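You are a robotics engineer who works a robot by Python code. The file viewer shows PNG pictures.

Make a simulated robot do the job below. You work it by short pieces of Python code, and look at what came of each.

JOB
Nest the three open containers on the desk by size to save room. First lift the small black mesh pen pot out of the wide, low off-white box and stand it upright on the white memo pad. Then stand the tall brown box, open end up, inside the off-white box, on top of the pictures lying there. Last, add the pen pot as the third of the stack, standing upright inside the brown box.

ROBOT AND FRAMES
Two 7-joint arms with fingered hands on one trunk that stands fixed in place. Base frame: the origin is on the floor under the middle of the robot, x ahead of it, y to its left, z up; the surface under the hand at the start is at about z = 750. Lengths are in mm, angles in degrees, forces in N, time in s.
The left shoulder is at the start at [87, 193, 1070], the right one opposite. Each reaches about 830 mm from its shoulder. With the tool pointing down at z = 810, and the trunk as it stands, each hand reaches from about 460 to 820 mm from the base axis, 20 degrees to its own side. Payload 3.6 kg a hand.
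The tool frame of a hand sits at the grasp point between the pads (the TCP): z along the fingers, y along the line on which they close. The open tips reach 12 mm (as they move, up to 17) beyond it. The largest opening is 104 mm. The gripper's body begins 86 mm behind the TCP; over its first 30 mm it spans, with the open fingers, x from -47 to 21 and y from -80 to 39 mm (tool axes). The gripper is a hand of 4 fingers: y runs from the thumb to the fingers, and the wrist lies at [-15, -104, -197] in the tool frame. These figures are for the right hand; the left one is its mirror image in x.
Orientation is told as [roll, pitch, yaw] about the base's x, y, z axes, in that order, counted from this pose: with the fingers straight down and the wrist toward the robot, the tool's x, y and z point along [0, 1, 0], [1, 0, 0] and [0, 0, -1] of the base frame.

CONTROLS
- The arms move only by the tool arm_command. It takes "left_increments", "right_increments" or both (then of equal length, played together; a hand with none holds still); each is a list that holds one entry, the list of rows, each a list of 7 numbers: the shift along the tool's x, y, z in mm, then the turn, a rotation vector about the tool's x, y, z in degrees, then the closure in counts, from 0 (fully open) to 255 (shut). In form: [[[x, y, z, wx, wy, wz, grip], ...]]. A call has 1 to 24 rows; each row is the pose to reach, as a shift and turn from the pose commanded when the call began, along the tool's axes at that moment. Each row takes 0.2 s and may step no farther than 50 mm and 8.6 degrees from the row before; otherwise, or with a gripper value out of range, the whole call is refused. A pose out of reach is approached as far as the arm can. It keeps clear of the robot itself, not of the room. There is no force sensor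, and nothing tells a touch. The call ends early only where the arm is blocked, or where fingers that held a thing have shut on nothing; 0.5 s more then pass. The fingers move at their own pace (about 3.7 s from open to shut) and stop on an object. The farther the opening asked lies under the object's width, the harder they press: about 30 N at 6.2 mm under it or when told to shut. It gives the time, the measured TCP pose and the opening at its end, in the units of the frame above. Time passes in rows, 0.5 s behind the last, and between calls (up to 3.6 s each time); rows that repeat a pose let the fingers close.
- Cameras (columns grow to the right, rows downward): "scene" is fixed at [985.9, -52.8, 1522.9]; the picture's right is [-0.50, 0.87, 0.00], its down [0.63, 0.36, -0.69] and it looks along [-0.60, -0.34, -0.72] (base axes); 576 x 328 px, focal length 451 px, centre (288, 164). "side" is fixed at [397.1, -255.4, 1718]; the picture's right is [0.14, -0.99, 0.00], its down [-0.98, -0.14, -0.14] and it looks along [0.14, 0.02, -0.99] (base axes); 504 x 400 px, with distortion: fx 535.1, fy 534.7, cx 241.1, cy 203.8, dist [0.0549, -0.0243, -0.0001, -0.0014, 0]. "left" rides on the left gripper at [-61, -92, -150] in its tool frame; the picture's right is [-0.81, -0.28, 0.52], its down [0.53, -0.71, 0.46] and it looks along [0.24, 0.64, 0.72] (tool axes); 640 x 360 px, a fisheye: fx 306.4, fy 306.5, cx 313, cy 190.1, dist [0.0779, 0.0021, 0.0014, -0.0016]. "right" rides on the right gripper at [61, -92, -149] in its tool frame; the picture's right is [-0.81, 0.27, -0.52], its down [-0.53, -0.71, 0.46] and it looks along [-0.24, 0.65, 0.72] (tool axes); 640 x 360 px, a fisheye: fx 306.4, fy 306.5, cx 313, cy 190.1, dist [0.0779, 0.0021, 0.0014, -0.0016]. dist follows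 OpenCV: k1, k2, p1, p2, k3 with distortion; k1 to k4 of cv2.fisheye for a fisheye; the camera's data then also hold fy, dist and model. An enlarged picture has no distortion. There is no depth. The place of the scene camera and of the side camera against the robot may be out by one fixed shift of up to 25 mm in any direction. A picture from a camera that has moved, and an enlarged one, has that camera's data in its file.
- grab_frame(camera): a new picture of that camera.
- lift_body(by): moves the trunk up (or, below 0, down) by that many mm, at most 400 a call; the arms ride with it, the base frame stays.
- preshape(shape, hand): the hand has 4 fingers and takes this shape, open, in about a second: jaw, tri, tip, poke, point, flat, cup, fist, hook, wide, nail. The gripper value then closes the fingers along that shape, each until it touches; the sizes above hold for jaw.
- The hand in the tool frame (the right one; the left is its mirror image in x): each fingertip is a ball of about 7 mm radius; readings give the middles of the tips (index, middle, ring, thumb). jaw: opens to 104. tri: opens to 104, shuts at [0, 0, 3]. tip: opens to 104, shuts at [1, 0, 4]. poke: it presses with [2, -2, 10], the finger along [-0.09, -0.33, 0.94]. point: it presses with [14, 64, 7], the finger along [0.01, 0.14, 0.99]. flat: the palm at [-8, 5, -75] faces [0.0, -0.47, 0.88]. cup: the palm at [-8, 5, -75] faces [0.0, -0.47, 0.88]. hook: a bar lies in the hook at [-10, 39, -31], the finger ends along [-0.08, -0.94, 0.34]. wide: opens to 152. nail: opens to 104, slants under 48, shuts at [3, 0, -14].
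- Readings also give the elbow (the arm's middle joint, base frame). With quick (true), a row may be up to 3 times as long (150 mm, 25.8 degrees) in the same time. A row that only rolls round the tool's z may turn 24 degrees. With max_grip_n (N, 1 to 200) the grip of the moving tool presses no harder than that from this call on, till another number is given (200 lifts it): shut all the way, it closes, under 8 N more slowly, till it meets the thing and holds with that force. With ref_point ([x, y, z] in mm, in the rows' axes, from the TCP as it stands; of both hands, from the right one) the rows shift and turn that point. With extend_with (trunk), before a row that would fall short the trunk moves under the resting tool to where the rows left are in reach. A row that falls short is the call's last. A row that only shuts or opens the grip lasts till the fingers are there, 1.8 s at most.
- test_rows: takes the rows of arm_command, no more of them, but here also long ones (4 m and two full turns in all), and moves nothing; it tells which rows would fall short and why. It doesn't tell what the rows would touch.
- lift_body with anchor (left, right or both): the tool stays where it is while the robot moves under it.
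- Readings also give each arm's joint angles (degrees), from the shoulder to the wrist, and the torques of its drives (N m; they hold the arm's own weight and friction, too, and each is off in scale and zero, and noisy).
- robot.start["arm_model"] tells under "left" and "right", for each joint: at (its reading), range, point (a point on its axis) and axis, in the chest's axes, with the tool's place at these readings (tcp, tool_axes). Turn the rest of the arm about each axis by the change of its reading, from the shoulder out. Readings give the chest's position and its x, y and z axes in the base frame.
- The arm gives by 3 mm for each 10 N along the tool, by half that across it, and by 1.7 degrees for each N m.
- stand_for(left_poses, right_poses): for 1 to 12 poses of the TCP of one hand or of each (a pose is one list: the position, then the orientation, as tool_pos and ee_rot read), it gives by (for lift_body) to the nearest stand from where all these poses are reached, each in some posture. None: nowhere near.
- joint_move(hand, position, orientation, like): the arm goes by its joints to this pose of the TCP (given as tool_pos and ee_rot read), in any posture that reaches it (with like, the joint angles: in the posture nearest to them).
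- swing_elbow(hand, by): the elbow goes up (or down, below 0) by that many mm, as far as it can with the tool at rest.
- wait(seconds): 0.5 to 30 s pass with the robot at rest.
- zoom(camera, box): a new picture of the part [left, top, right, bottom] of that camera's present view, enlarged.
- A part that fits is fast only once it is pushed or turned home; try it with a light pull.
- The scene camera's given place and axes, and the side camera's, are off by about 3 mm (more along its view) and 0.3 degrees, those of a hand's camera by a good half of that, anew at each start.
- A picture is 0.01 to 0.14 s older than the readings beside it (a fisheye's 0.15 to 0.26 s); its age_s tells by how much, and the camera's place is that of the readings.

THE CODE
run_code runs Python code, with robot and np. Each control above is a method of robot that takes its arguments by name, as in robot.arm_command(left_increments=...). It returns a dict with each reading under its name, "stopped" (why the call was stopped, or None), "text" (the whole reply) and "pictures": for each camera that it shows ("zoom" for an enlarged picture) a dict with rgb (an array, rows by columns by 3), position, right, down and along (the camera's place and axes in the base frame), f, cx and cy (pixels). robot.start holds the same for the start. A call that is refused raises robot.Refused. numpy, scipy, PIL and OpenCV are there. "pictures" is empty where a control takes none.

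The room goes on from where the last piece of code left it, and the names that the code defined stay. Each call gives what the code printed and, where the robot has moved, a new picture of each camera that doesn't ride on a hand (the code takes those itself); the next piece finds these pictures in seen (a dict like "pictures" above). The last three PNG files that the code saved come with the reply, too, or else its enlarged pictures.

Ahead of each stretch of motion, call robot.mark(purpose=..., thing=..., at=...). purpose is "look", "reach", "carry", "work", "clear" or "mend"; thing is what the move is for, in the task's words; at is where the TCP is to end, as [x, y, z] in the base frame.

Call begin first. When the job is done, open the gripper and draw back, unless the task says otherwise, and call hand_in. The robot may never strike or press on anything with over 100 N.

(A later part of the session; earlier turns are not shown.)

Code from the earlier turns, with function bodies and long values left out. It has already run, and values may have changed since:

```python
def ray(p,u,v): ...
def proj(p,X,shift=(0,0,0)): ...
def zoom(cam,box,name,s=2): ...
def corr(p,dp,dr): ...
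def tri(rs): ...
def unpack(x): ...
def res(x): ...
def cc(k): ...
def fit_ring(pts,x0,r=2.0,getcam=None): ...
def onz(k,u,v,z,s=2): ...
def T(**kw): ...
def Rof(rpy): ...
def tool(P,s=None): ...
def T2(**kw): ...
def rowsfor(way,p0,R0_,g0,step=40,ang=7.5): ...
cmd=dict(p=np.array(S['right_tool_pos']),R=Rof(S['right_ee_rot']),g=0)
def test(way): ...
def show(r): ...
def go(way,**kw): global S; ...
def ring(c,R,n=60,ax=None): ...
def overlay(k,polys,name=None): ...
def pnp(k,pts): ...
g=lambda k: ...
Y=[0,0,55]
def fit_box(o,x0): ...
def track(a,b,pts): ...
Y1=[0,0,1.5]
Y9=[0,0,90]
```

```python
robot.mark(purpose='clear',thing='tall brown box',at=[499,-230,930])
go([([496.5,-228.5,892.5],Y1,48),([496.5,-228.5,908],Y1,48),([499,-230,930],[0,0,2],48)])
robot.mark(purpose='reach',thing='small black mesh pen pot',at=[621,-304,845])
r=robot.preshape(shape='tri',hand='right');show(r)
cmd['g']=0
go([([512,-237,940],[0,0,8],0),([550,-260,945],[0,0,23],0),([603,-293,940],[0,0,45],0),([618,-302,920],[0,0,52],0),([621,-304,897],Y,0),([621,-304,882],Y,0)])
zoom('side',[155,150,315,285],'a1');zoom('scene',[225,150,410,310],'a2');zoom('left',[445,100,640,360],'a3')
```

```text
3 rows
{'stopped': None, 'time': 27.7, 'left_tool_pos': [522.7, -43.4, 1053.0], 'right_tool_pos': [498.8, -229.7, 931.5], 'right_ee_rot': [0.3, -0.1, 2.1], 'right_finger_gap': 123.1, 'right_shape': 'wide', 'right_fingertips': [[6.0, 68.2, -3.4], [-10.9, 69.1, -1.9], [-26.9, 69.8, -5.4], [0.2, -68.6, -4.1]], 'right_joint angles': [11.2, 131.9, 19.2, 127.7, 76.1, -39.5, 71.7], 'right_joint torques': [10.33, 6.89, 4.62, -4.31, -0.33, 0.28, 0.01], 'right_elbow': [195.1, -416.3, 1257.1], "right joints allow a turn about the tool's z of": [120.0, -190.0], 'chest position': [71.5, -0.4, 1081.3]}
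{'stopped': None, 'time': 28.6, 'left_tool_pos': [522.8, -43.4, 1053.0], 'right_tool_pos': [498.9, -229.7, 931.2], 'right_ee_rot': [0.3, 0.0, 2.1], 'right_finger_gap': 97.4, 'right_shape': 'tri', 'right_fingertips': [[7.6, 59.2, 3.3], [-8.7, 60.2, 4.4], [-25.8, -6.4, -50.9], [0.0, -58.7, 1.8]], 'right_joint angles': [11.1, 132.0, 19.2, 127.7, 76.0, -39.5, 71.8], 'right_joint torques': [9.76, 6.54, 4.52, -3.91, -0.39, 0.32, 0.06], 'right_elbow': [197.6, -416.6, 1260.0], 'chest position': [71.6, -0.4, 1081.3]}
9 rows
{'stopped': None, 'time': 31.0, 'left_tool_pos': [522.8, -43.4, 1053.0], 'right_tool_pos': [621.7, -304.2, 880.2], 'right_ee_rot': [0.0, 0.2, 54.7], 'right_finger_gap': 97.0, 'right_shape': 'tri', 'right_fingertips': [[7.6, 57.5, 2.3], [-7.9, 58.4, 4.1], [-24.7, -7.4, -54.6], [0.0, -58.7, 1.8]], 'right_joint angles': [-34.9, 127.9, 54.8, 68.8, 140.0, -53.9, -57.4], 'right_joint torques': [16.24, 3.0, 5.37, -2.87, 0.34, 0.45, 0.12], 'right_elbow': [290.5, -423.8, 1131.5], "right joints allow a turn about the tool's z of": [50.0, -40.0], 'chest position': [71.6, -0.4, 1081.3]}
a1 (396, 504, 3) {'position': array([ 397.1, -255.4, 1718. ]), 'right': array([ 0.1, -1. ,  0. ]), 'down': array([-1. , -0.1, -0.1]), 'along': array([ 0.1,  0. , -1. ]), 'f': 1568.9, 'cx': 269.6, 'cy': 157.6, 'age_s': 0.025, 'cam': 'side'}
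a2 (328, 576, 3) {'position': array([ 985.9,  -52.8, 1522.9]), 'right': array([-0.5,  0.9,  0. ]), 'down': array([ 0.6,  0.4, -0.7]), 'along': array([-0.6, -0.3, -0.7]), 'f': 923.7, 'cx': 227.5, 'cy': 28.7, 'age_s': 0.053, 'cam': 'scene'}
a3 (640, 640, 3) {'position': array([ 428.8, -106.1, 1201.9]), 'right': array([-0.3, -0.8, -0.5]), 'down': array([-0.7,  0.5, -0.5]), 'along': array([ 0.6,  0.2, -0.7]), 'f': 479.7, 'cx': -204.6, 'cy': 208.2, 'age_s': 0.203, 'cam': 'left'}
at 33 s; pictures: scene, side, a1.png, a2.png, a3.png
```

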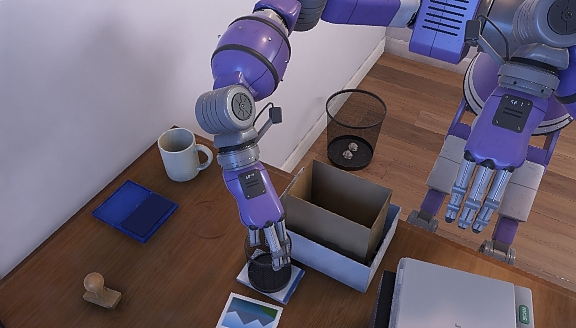

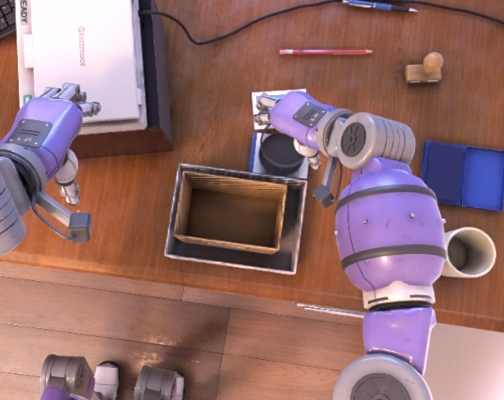

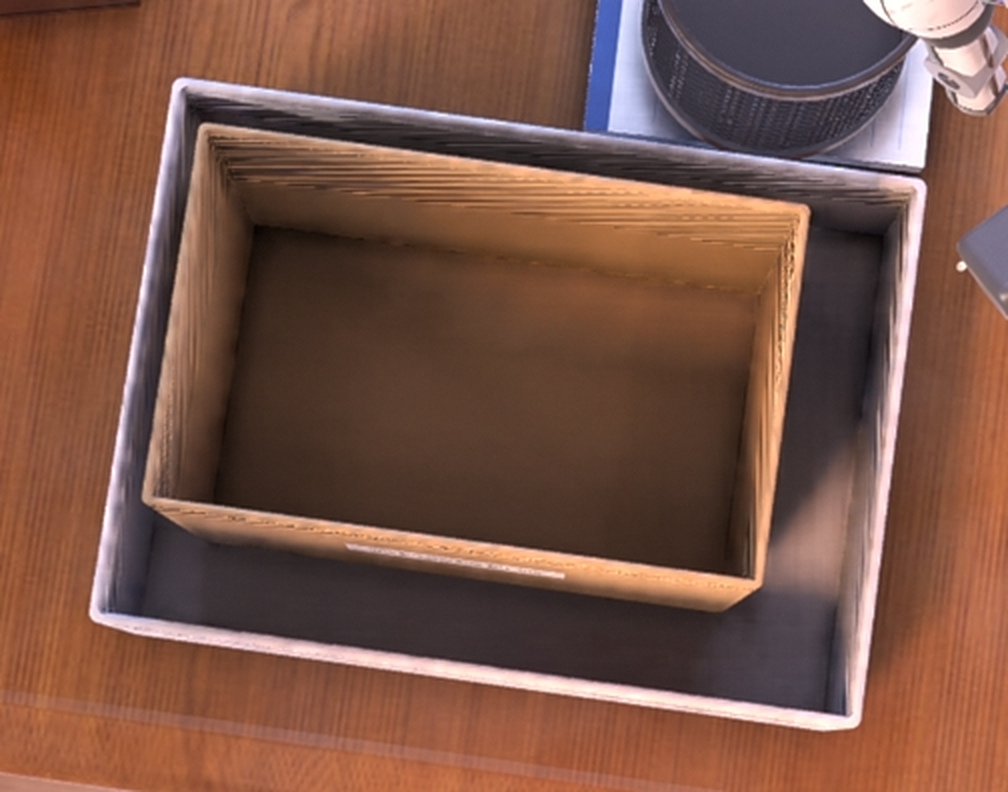

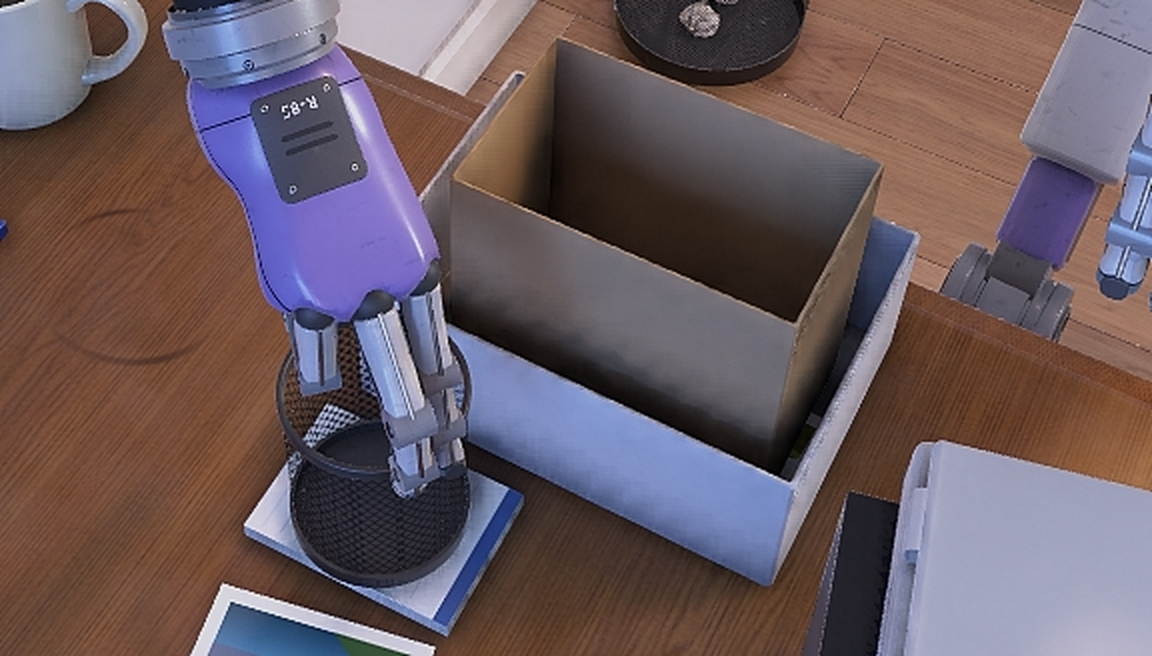

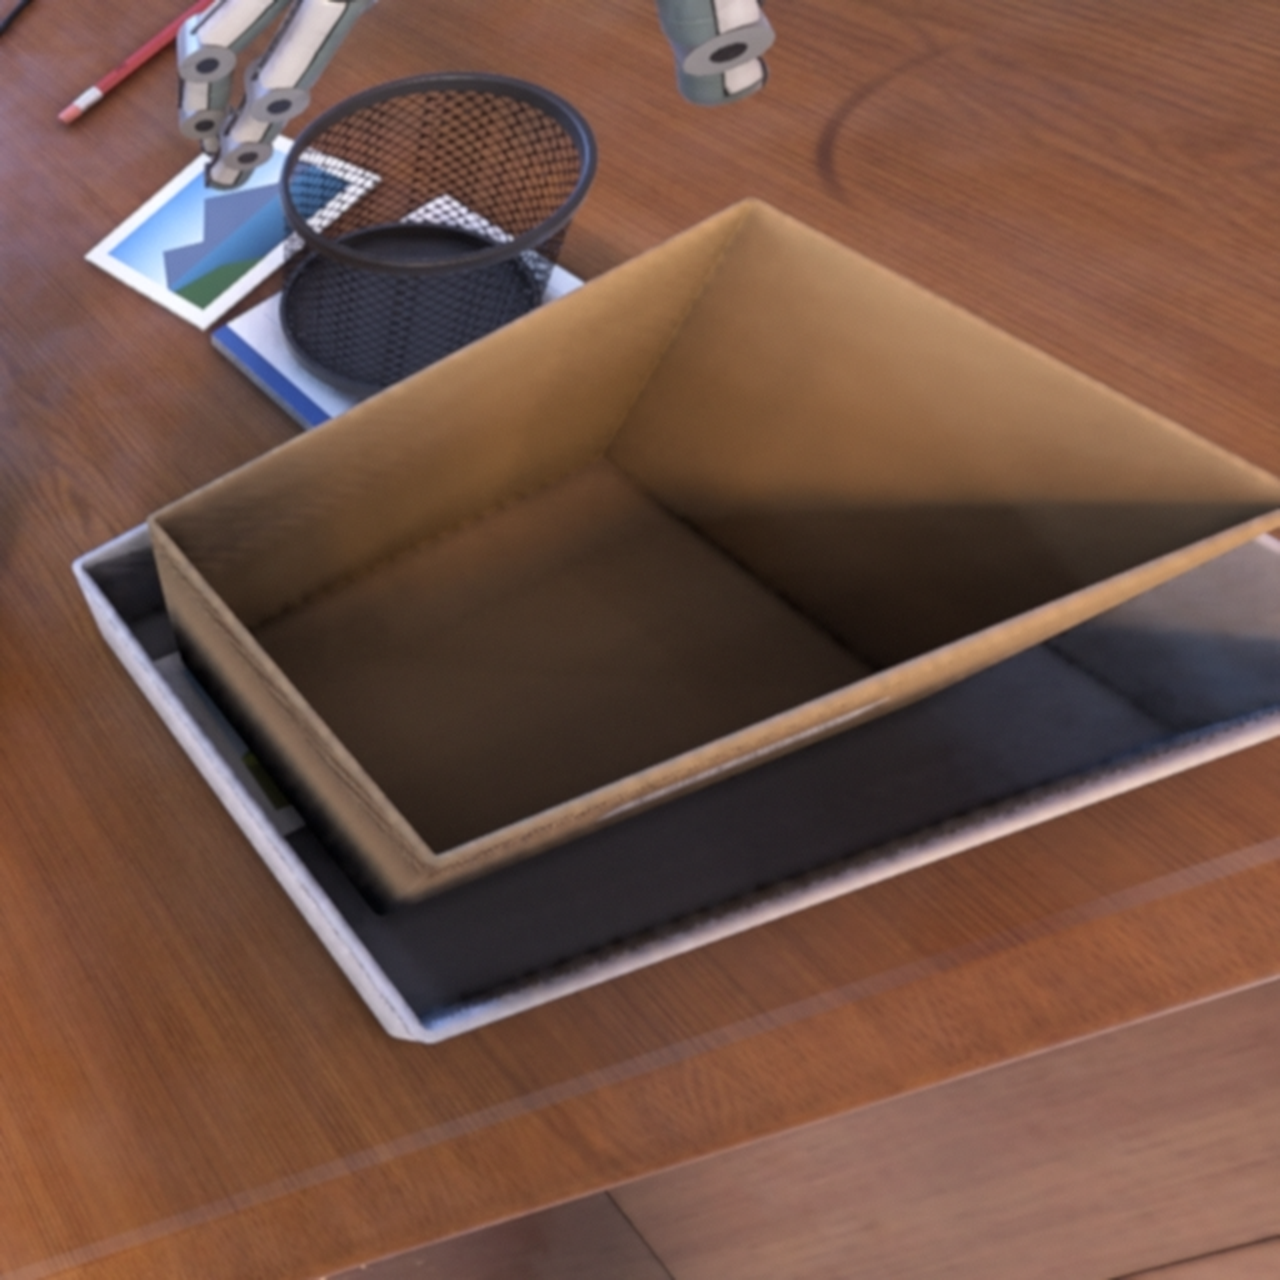

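```python
bx,BP=fit_box(dict(a1=dict(B_FL=(203,127),B_NL=(146,499),B_NR=(759,583),B_FR=(806,208)),a2=dict(B_FL=(797,326),B_NL=(881,165),B_FR=(454,178),B_NR=(557,39)),a3=dict(B_FL=(151,519),B_NL=(434,860),B_FR=(751,201))),[495,-230,904])
go([([621,-304,862],Y,0),([621,-304,845],Y,0,9),([621,-304,845],Y,255)],max_grip_n=10)
zoom('right',[180,110,460,360],'a1');zoom('scene',[215,210,325,320],'a2');zoom('left',[480,90,640,230],'a3')
```

```text
box [ 493.1 -232.6  904.6    0.4   -0.9    0.3] maxres 0.9133417101907355
{'B_FL': array([ 541.8, -153.8,  906. ]), 'b_FL': array([ 544.1, -152.7,  757.4]), 'B_FR': array([ 542.6, -311. ,  904.8]), 'b_FR': array([ 544.9, -309.9,  756.2]), 'B_NL': array([ 443.6, -154.3,  904.5]), 'b_NL': array([ 445.9, -153.2,  755.9]), 'B_NR': array([ 444.4, -311.5,  903.3]), 'b_NR': array([ 446.7, -310.4,  754.7])}
4 rows
{'stopped': None, 'time': 37.3, 'left_tool_pos': [522.8, -43.4, 1052.9], 'right_tool_pos': [620.2, -303.6, 843.5], 'right_ee_rot': [-0.1, 0.2, 54.7], 'right_finger_gap': 73.9, 'right_shape': 'tri', 'right_fingertips': [[8.7, 44.6, 4.0], [-9.1, 45.0, 4.0], [-24.5, -7.2, -60.2], [-0.3, -42.3, 2.6]], 'right_joint angles': [-39.2, 127.9, 55.1, 68.9, 140.3, -50.2, -59.5], 'right_joint torques': [15.73, 3.09, 5.72, -2.75, 0.45, 0.4, 0.13], 'right_elbow': [290.9, -426.0, 1113.2], "right joints allow a turn about the tool's z of": [40.0, -40.0], 'chest position': [71.6, -0.4, 1081.2]}
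a1 (640, 640, 3) {'position': array([ 516.7, -342.5,  994.8]), 'right': array([ 0.8, -0.2,  0.5]), 'down': array([ 0. , -0.9, -0.5]), 'along': array([ 0.6,  0.4, -0.7]), 'f': 606.7, 'cx': 301.8, 'cy': 210.4, 'age_s': 0.209, 'cam': 'right'}
a2 (328, 576, 3) {'position': array([ 985.9,  -52.8, 1522.9]), 'right': array([-0.5,  0.9,  0. ]), 'down': array([ 0.6,  0.4, -0.7]), 'along': array([-0.6, -0.3, -0.7]), 'f': 1343.6, 'cx': 341.7, 'cy': -137.2, 'age_s': 0.047, 'cam': 'scene'}
a3 (640, 640, 3) {'position': array([ 428.8, -106.1, 1201.9]), 'right': array([-0.3, -0.8, -0.5]), 'down': array([-0.7,  0.5, -0.5]), 'along': array([ 0.6,  0.2, -0.7]), 'f': 641.5, 'cx': -379.6, 'cy': 415.7, 'age_s': 0.202, 'cam': 'left'}
at 37 s; pictures: scene, side, a1.png, a2.png, a3.png
```

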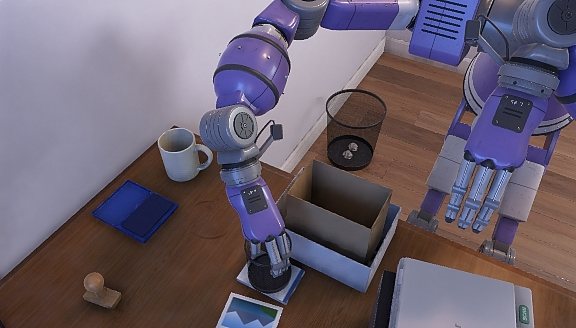

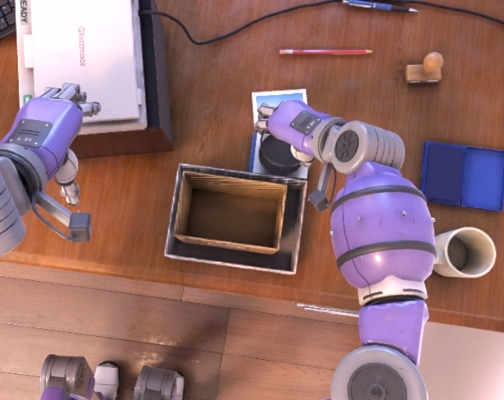

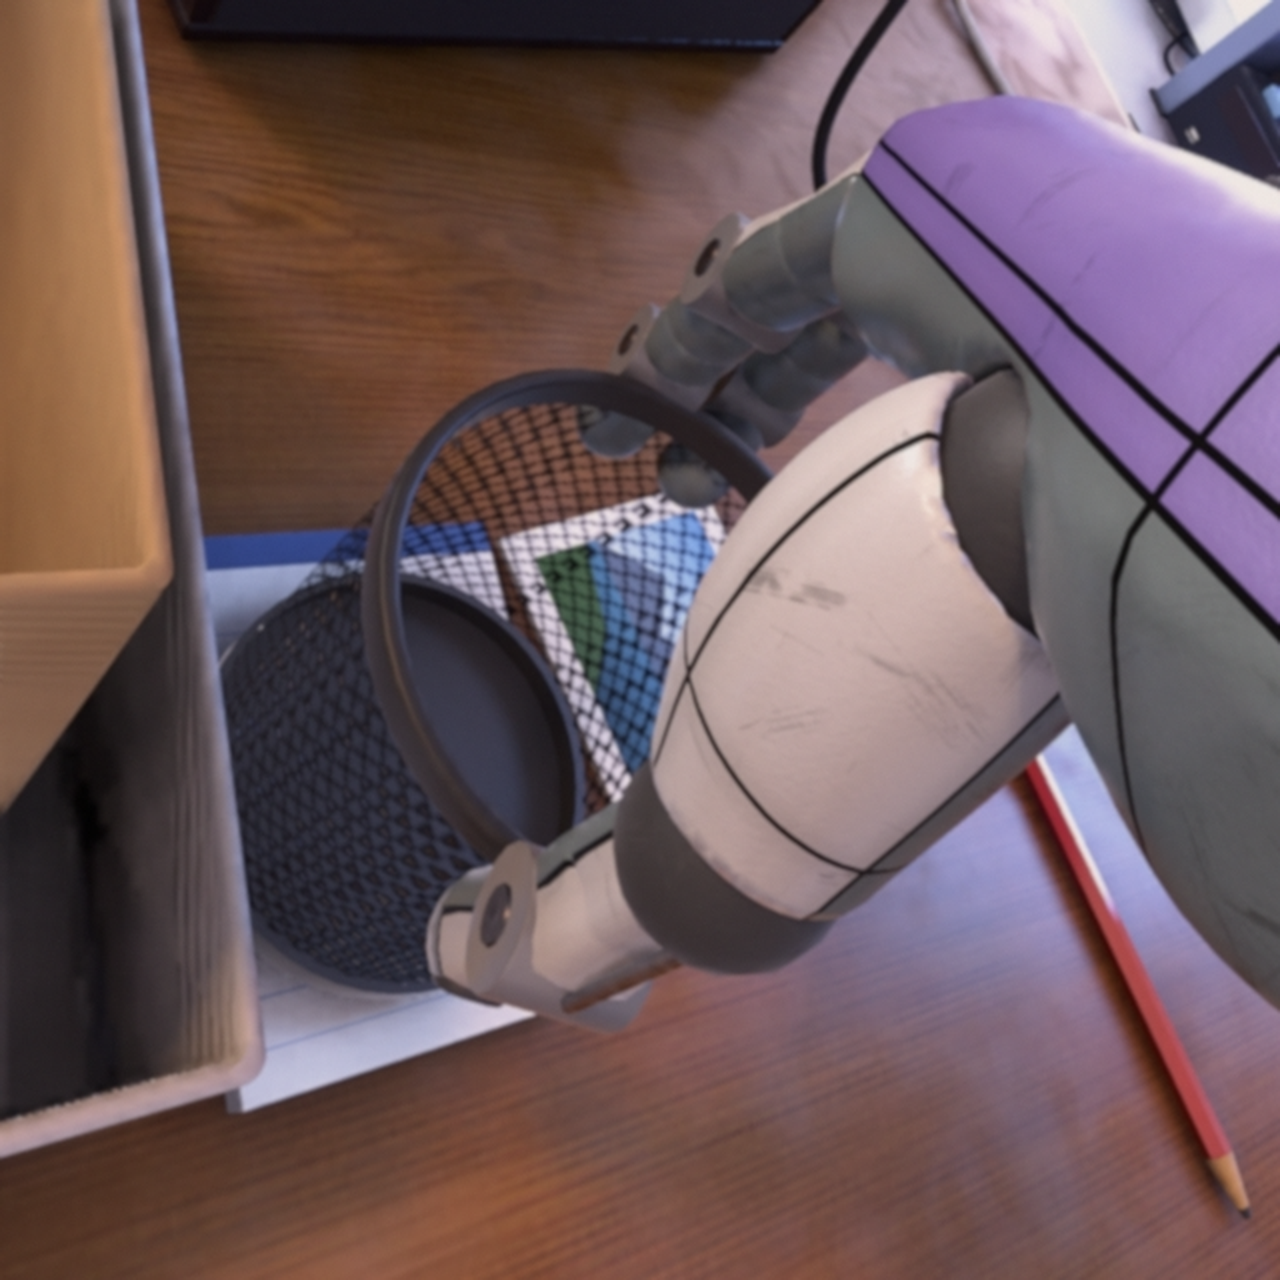

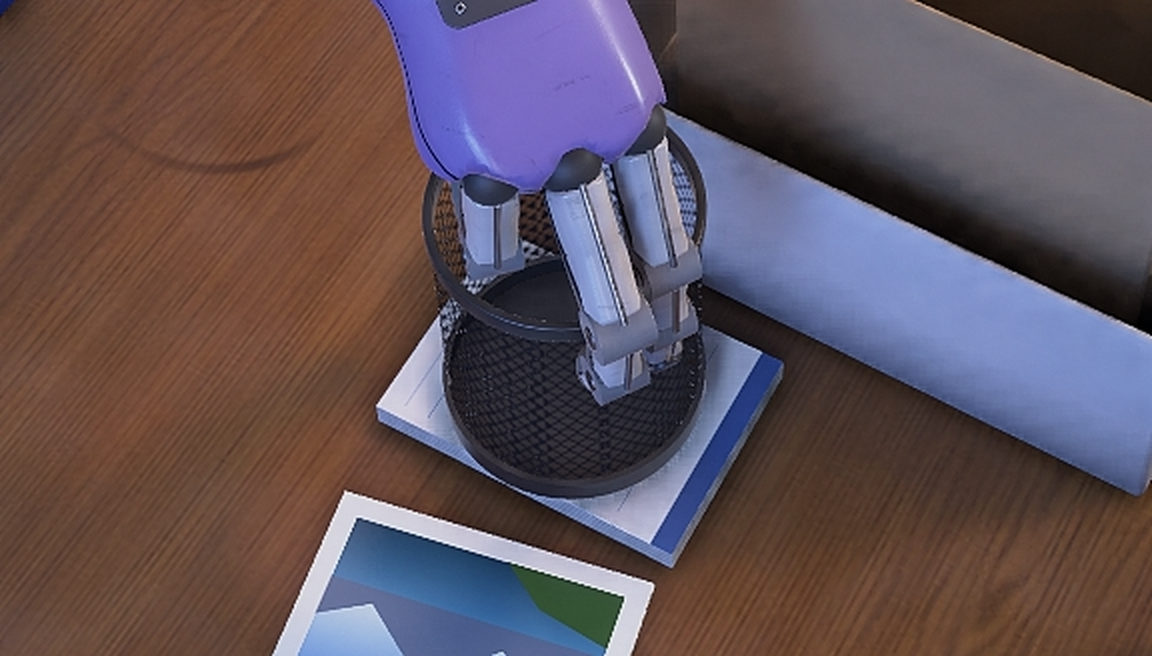

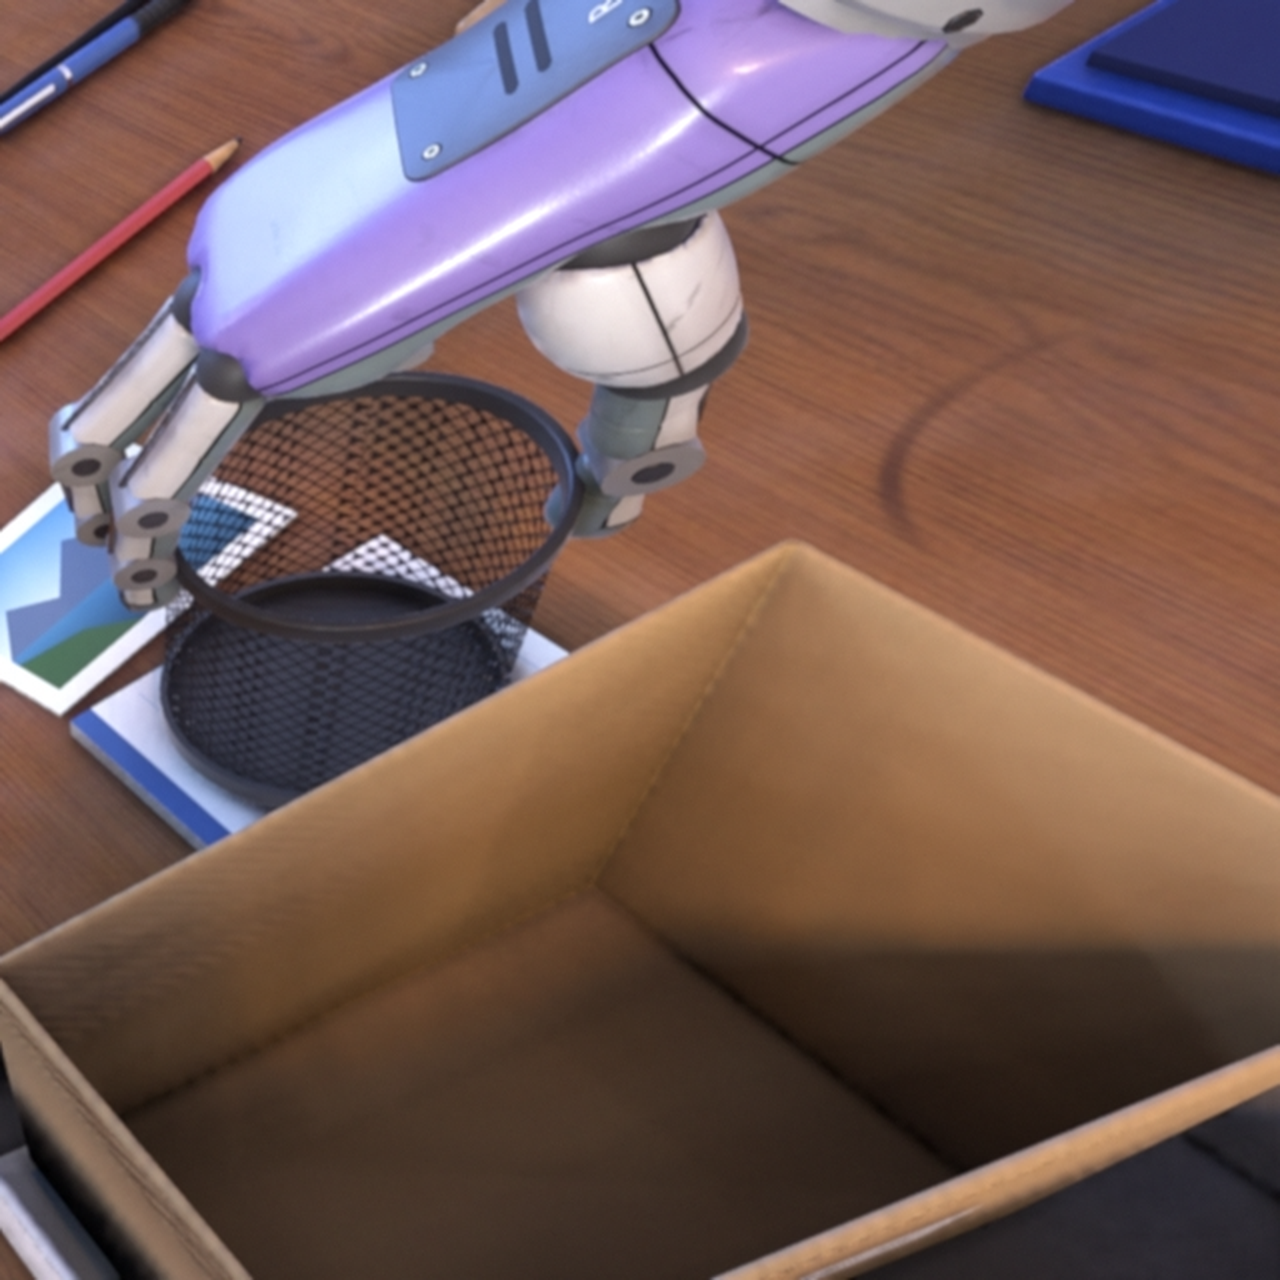

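```python
robot.mark(purpose='carry',thing='small black mesh pen pot',at=[494,-234,843])
way=[([621,-304,857],Y,255),([621,-304,885],Y,255),([619,-303,960],Y,255),([613,-299,990],[0,0,57],255),([598,-291,1010],[0,0,62],255),([550,-264,1016],[0,0,76],255),([510,-242,1015],[0,0,87],255),([498,-236,1011],[0,0,89.5],255),([494,-234,1003],Y9,255)]
t=robot.test_rows(right_increments=[rowsfor(way+[([494,-234,843],Y9,255)],cmd['p'],cmd['R'],cmd['g'])]);print(t['text'])
if t['text'].startswith('every row'):
    go(way)
    zoom('right',[140,110,420,360],'a1');zoom('scene',[275,120,400,265],'a2');zoom('left',[465,130,640,360],'a3')
```

```text
every row is in reach
right fingertips at the last pose, as now bent (base frame): [[486.0, -189.0, 840.0], [504.0, -189.0, 840.0], [520.0, -241.0, 904.0], [495.0, -276.0, 841.0]]
12 rows
{'stopped': None, 'time': 40.2, 'left_tool_pos': [522.9, -43.5, 1052.9], 'right_tool_pos': [495.2, -234.8, 1004.3], 'right_ee_rot': [-0.2, -0.1, 90.0], 'right_finger_gap': 72.5, 'right_shape': 'tri', 'right_fingertips': [[8.7, 44.6, 4.0], [-9.1, 45.0, 4.0], [-25.9, -4.2, -66.1], [1.0, -42.2, 1.9]], 'right_joint angles': [-18.4, 121.4, 61.6, 89.9, 141.6, -77.5, -65.3], 'right_joint torques': [12.88, 5.8, 6.01, -2.75, 0.63, 0.4, 0.11], 'right_elbow': [242.5, -449.1, 1169.8], "right joints allow a turn about the tool's z of": [140.0, -70.0], 'chest position': [71.7, -0.5, 1081.2]}
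a1 (640, 640, 3) {'position': array([ 433.3, -326.5, 1153.2]), 'right': array([0.8, 0.3, 0.5]), 'down': array([ 0.5, -0.7, -0.5]), 'along': array([ 0.2,  0.6, -0.7]), 'f': 600.1, 'cx': 404.2, 'cy': 208.4, 'age_s': 0.188, 'cam': 'right'}
a2 (328, 576, 3) {'position': array([ 985.9,  -52.8, 1522.9]), 'right': array([-0.5,  0.9,  0. ]), 'down': array([ 0.6,  0.4, -0.7]), 'along': array([-0.6, -0.3, -0.7]), 'f': 1019.3, 'cx': 176.0, 'cy': 99.5, 'age_s': 0.026, 'cam': 'scene'}
a3 (640, 640, 3) {'position': array([ 428.9, -106.1, 1201.9]), 'right': array([-0.3, -0.8, -0.5]), 'down': array([-0.7,  0.5, -0.5]), 'along': array([ 0.6,  0.2, -0.7]), 'f': 534.3, 'cx': -285.7, 'cy': 155.4, 'age_s': 0.214, 'cam': 'left'}
at 40 s; pictures: scene, side, a1.png, a2.png, a3.png
```

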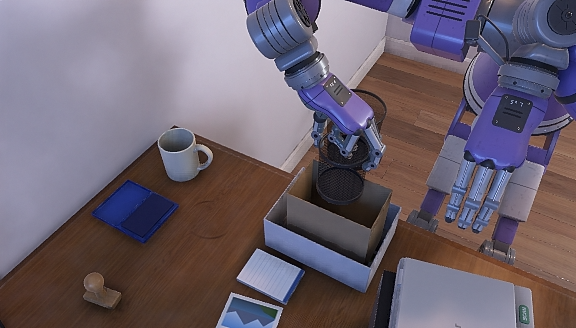

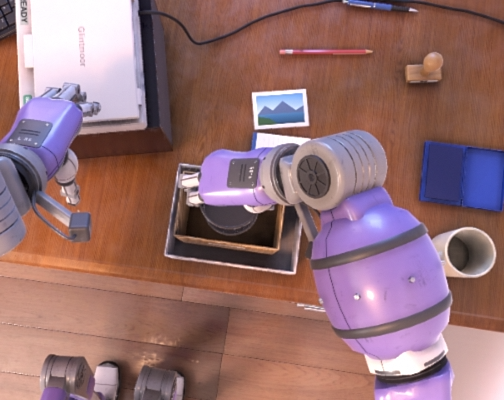

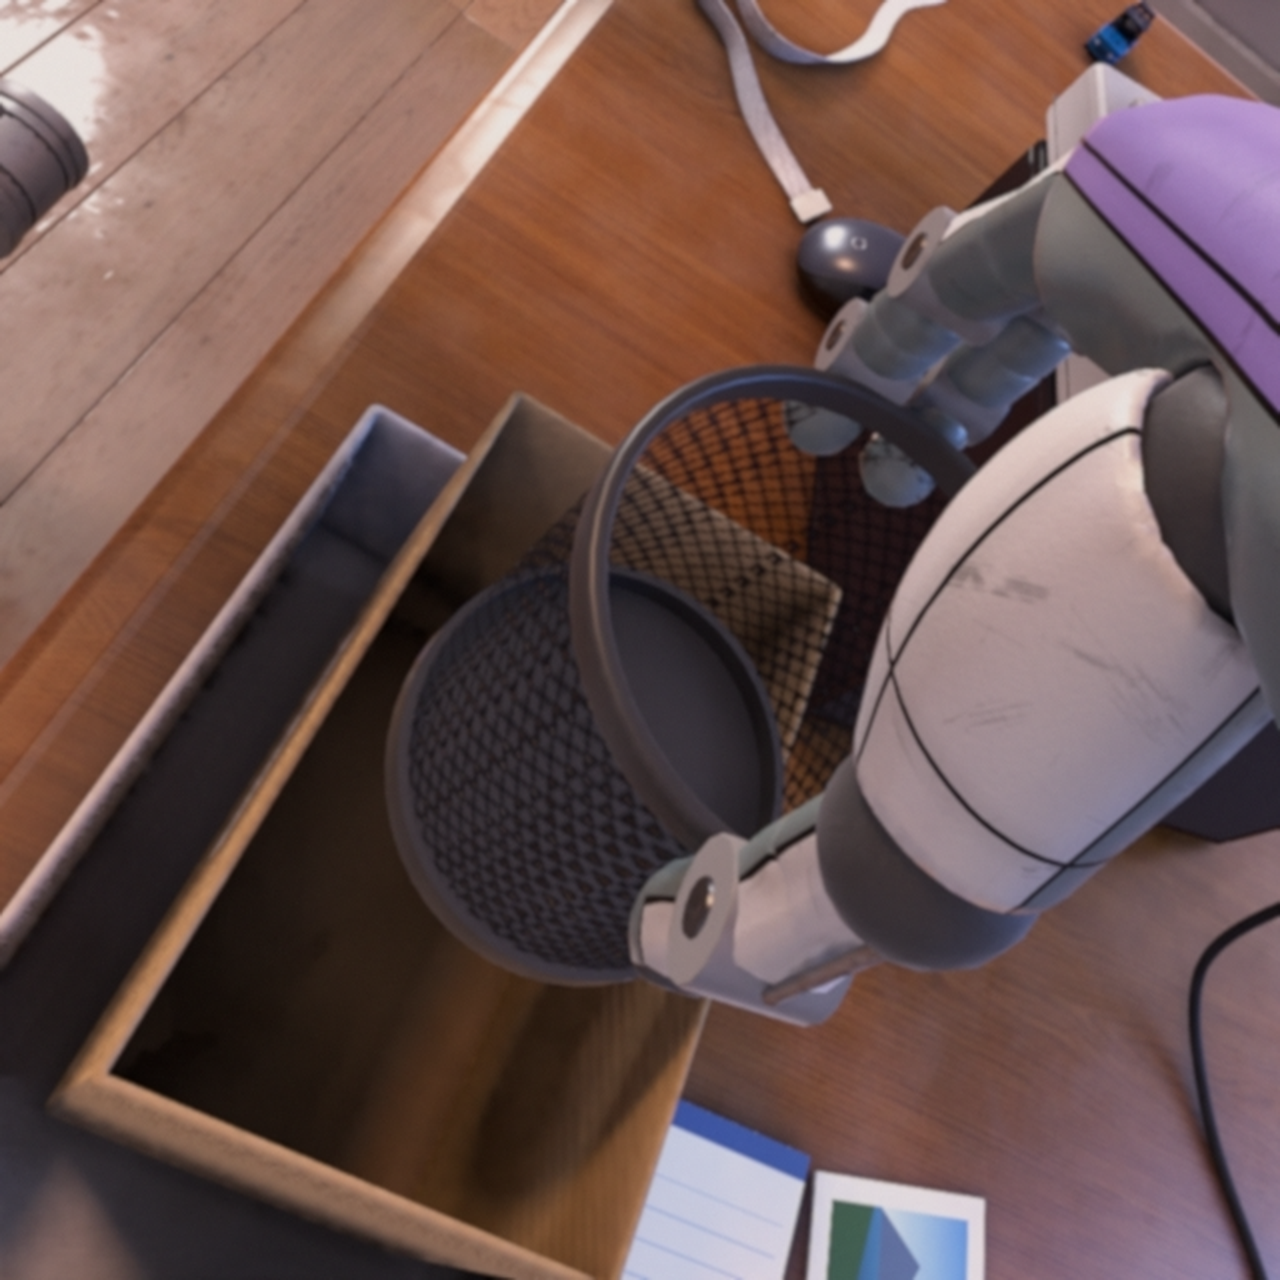

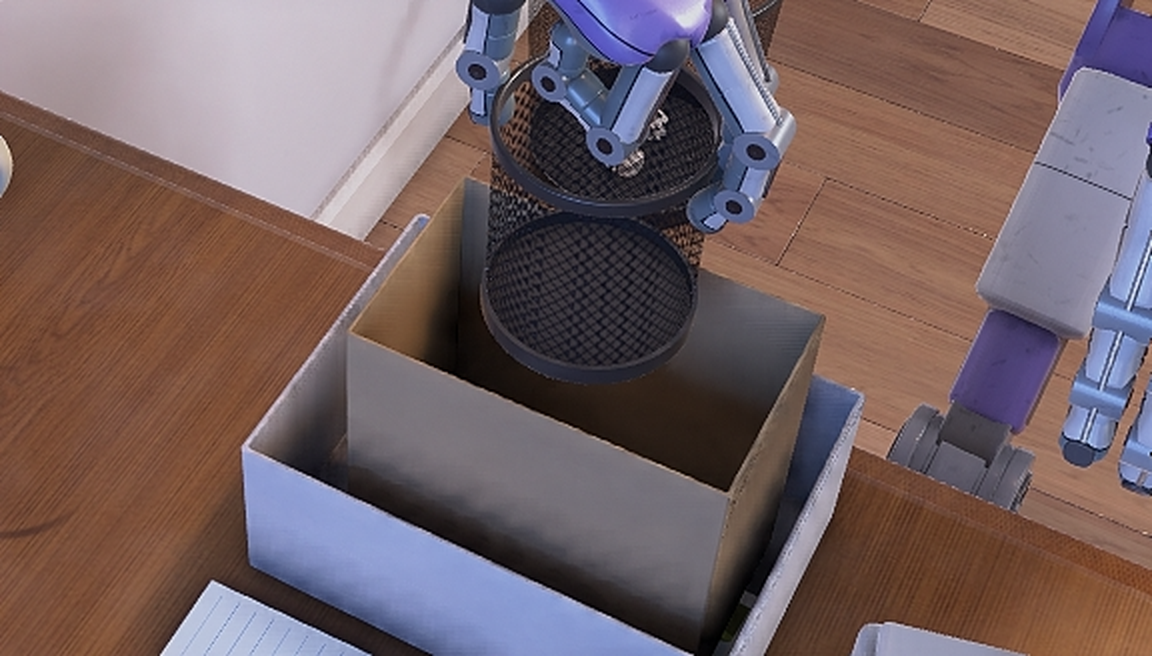

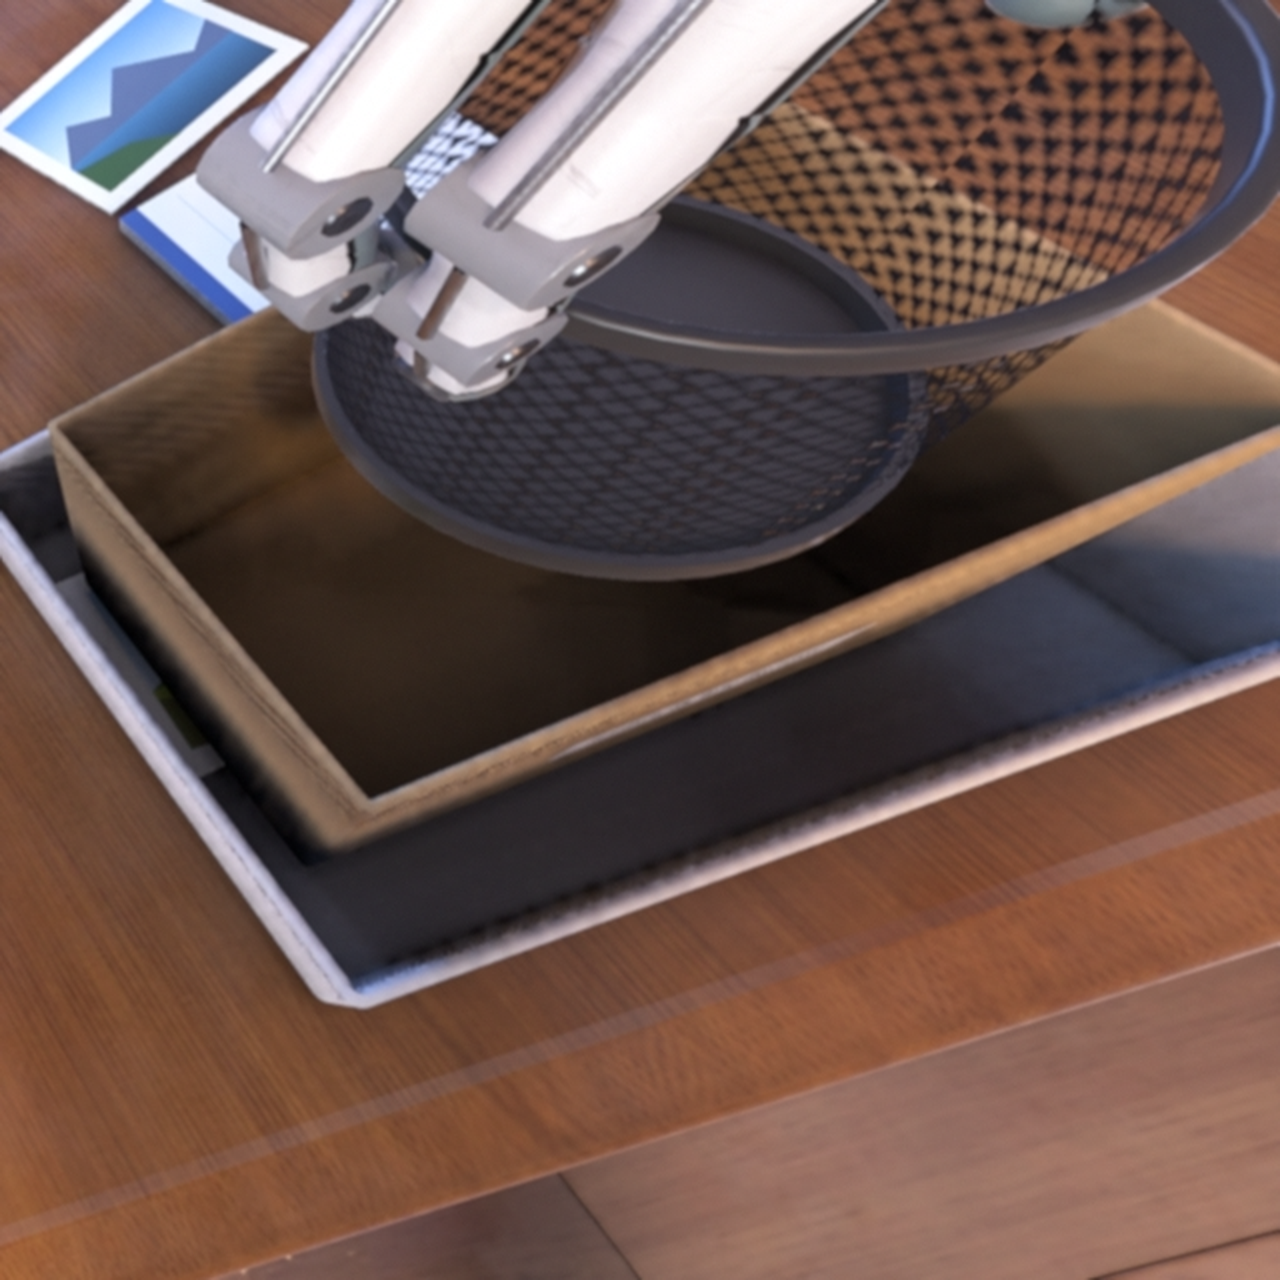

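```python
print('bot',fit_ring(dict(a2=[(479,290),(700,295),(592,384)],a3=[(310,365),(655,581),(420,520),(830,538),(930,400),(780,232)]),[494,-233,922,40],r=2.5))
print('top',fit_ring(dict(a2=[(488,120),(620,219),(530,190)],a3=[(800,376),(1100,327),(1230,250),(620,355)],a1=[(568,600),(770,364),(640,810),(630,435)]),[494,-233,1013,39.4]))
print('mPIP',tool(T2(a2=(756,151),a3=(225,160))))
zoom('side',[155,140,315,275],'a4');
```

```text
bot (array([ 494.8, -233.5,  924.5,   39.5]), array([-0.4,  0.4,  0.7, -0.8,  0. ,  0.1, -0.6,  0.4,  0.3]))
top (array([ 496.6, -232.6, 1014.8,   40.4]), array([ 0.1,  0.2, -0.6,  0.2,  0.3,  0.1,  0.2, -0. ,  0.3,  0.5, -1.2]))
mPIP [-16.4  60.2 -38.6]
a4 (396, 504, 3) {'position': array([ 397.1, -255.4, 1718. ]), 'right': array([ 0.1, -1. ,  0. ]), 'down': array([-1. , -0.1, -0.1]), 'along': array([ 0.1,  0. , -1. ]), 'f': 1568.0, 'cx': 269.5, 'cy': 187.0, 'age_s': 0.044, 'cam': 'side'}
at 40 s; pictures: a4.png
```

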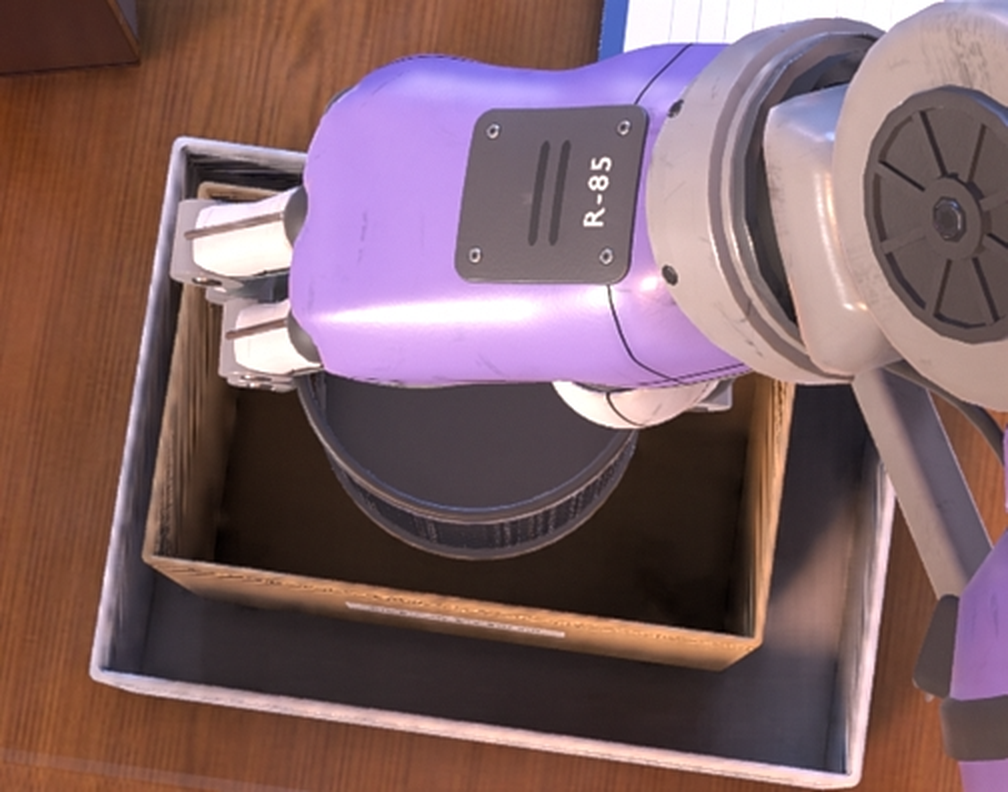

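```python
go([([492.5,-235,994],Y9,255),([492.5,-235.5,976],Y9,255),([492.5,-235.5,870],Y9,255,27),([492.5,-235.5,854],Y9,255),([492.5,-235.5,846],Y9,255),([492.5,-235.5,842],Y9,255)])
zoom('right',[140,90,460,360],'a1');zoom('scene',[275,140,400,275],'a2');zoom('left',[465,130,640,360],'a3')
```

```text
9 rows
{'stopped': None, 'time': 42.2, 'left_tool_pos': [522.5, -43.4, 1053.2], 'right_tool_pos': [493.0, -236.0, 843.6], 'right_ee_rot': [-0.2, -0.2, 89.9], 'right_finger_gap': 73.8, 'right_shape': 'tri', 'right_fingertips': [[8.7, 44.6, 4.0], [-9.1, 45.0, 4.0], [-25.9, -4.2, -66.1], [-1.1, -42.4, 2.9]], 'right_joint angles': [-34.4, 119.1, 55.5, 95.2, 136.5, -59.1, -75.8], 'right_joint torques': [11.59, 3.74, 5.12, -1.76, 0.23, 0.37, -0.05], 'right_elbow': [254.7, -453.2, 1115.7], "right joints allow a turn about the tool's z of": [50.0, -130.0], 'chest position': [71.3, -0.4, 1081.3]}
a1 (640, 640, 3) {'position': array([ 432.4, -326.6,  992.5]), 'right': array([0.8, 0.3, 0.5]), 'down': array([ 0.5, -0.7, -0.5]), 'along': array([ 0.2,  0.6, -0.7]), 'f': 519.9, 'cx': 350.2, 'cy': 243.2, 'age_s': 0.214, 'cam': 'right'}
a2 (328, 576, 3) {'position': array([ 985.9,  -52.8, 1522.9]), 'right': array([-0.5,  0.9,  0. ]), 'down': array([ 0.6,  0.4, -0.7]), 'along': array([-0.6, -0.3, -0.7]), 'f': 1094.8, 'cx': 167.7, 'cy': 58.3, 'age_s': 0.052, 'cam': 'scene'}
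a3 (640, 640, 3) {'position': array([ 428.4, -106.1, 1202.1]), 'right': array([-0.3, -0.8, -0.5]), 'down': array([-0.7,  0.5, -0.5]), 'along': array([ 0.6,  0.2, -0.7]), 'f': 534.3, 'cx': -285.7, 'cy': 155.4, 'age_s': 0.207, 'cam': 'left'}
at 42 s; pictures: scene, side, a1.png, a2.png, a3.png
```

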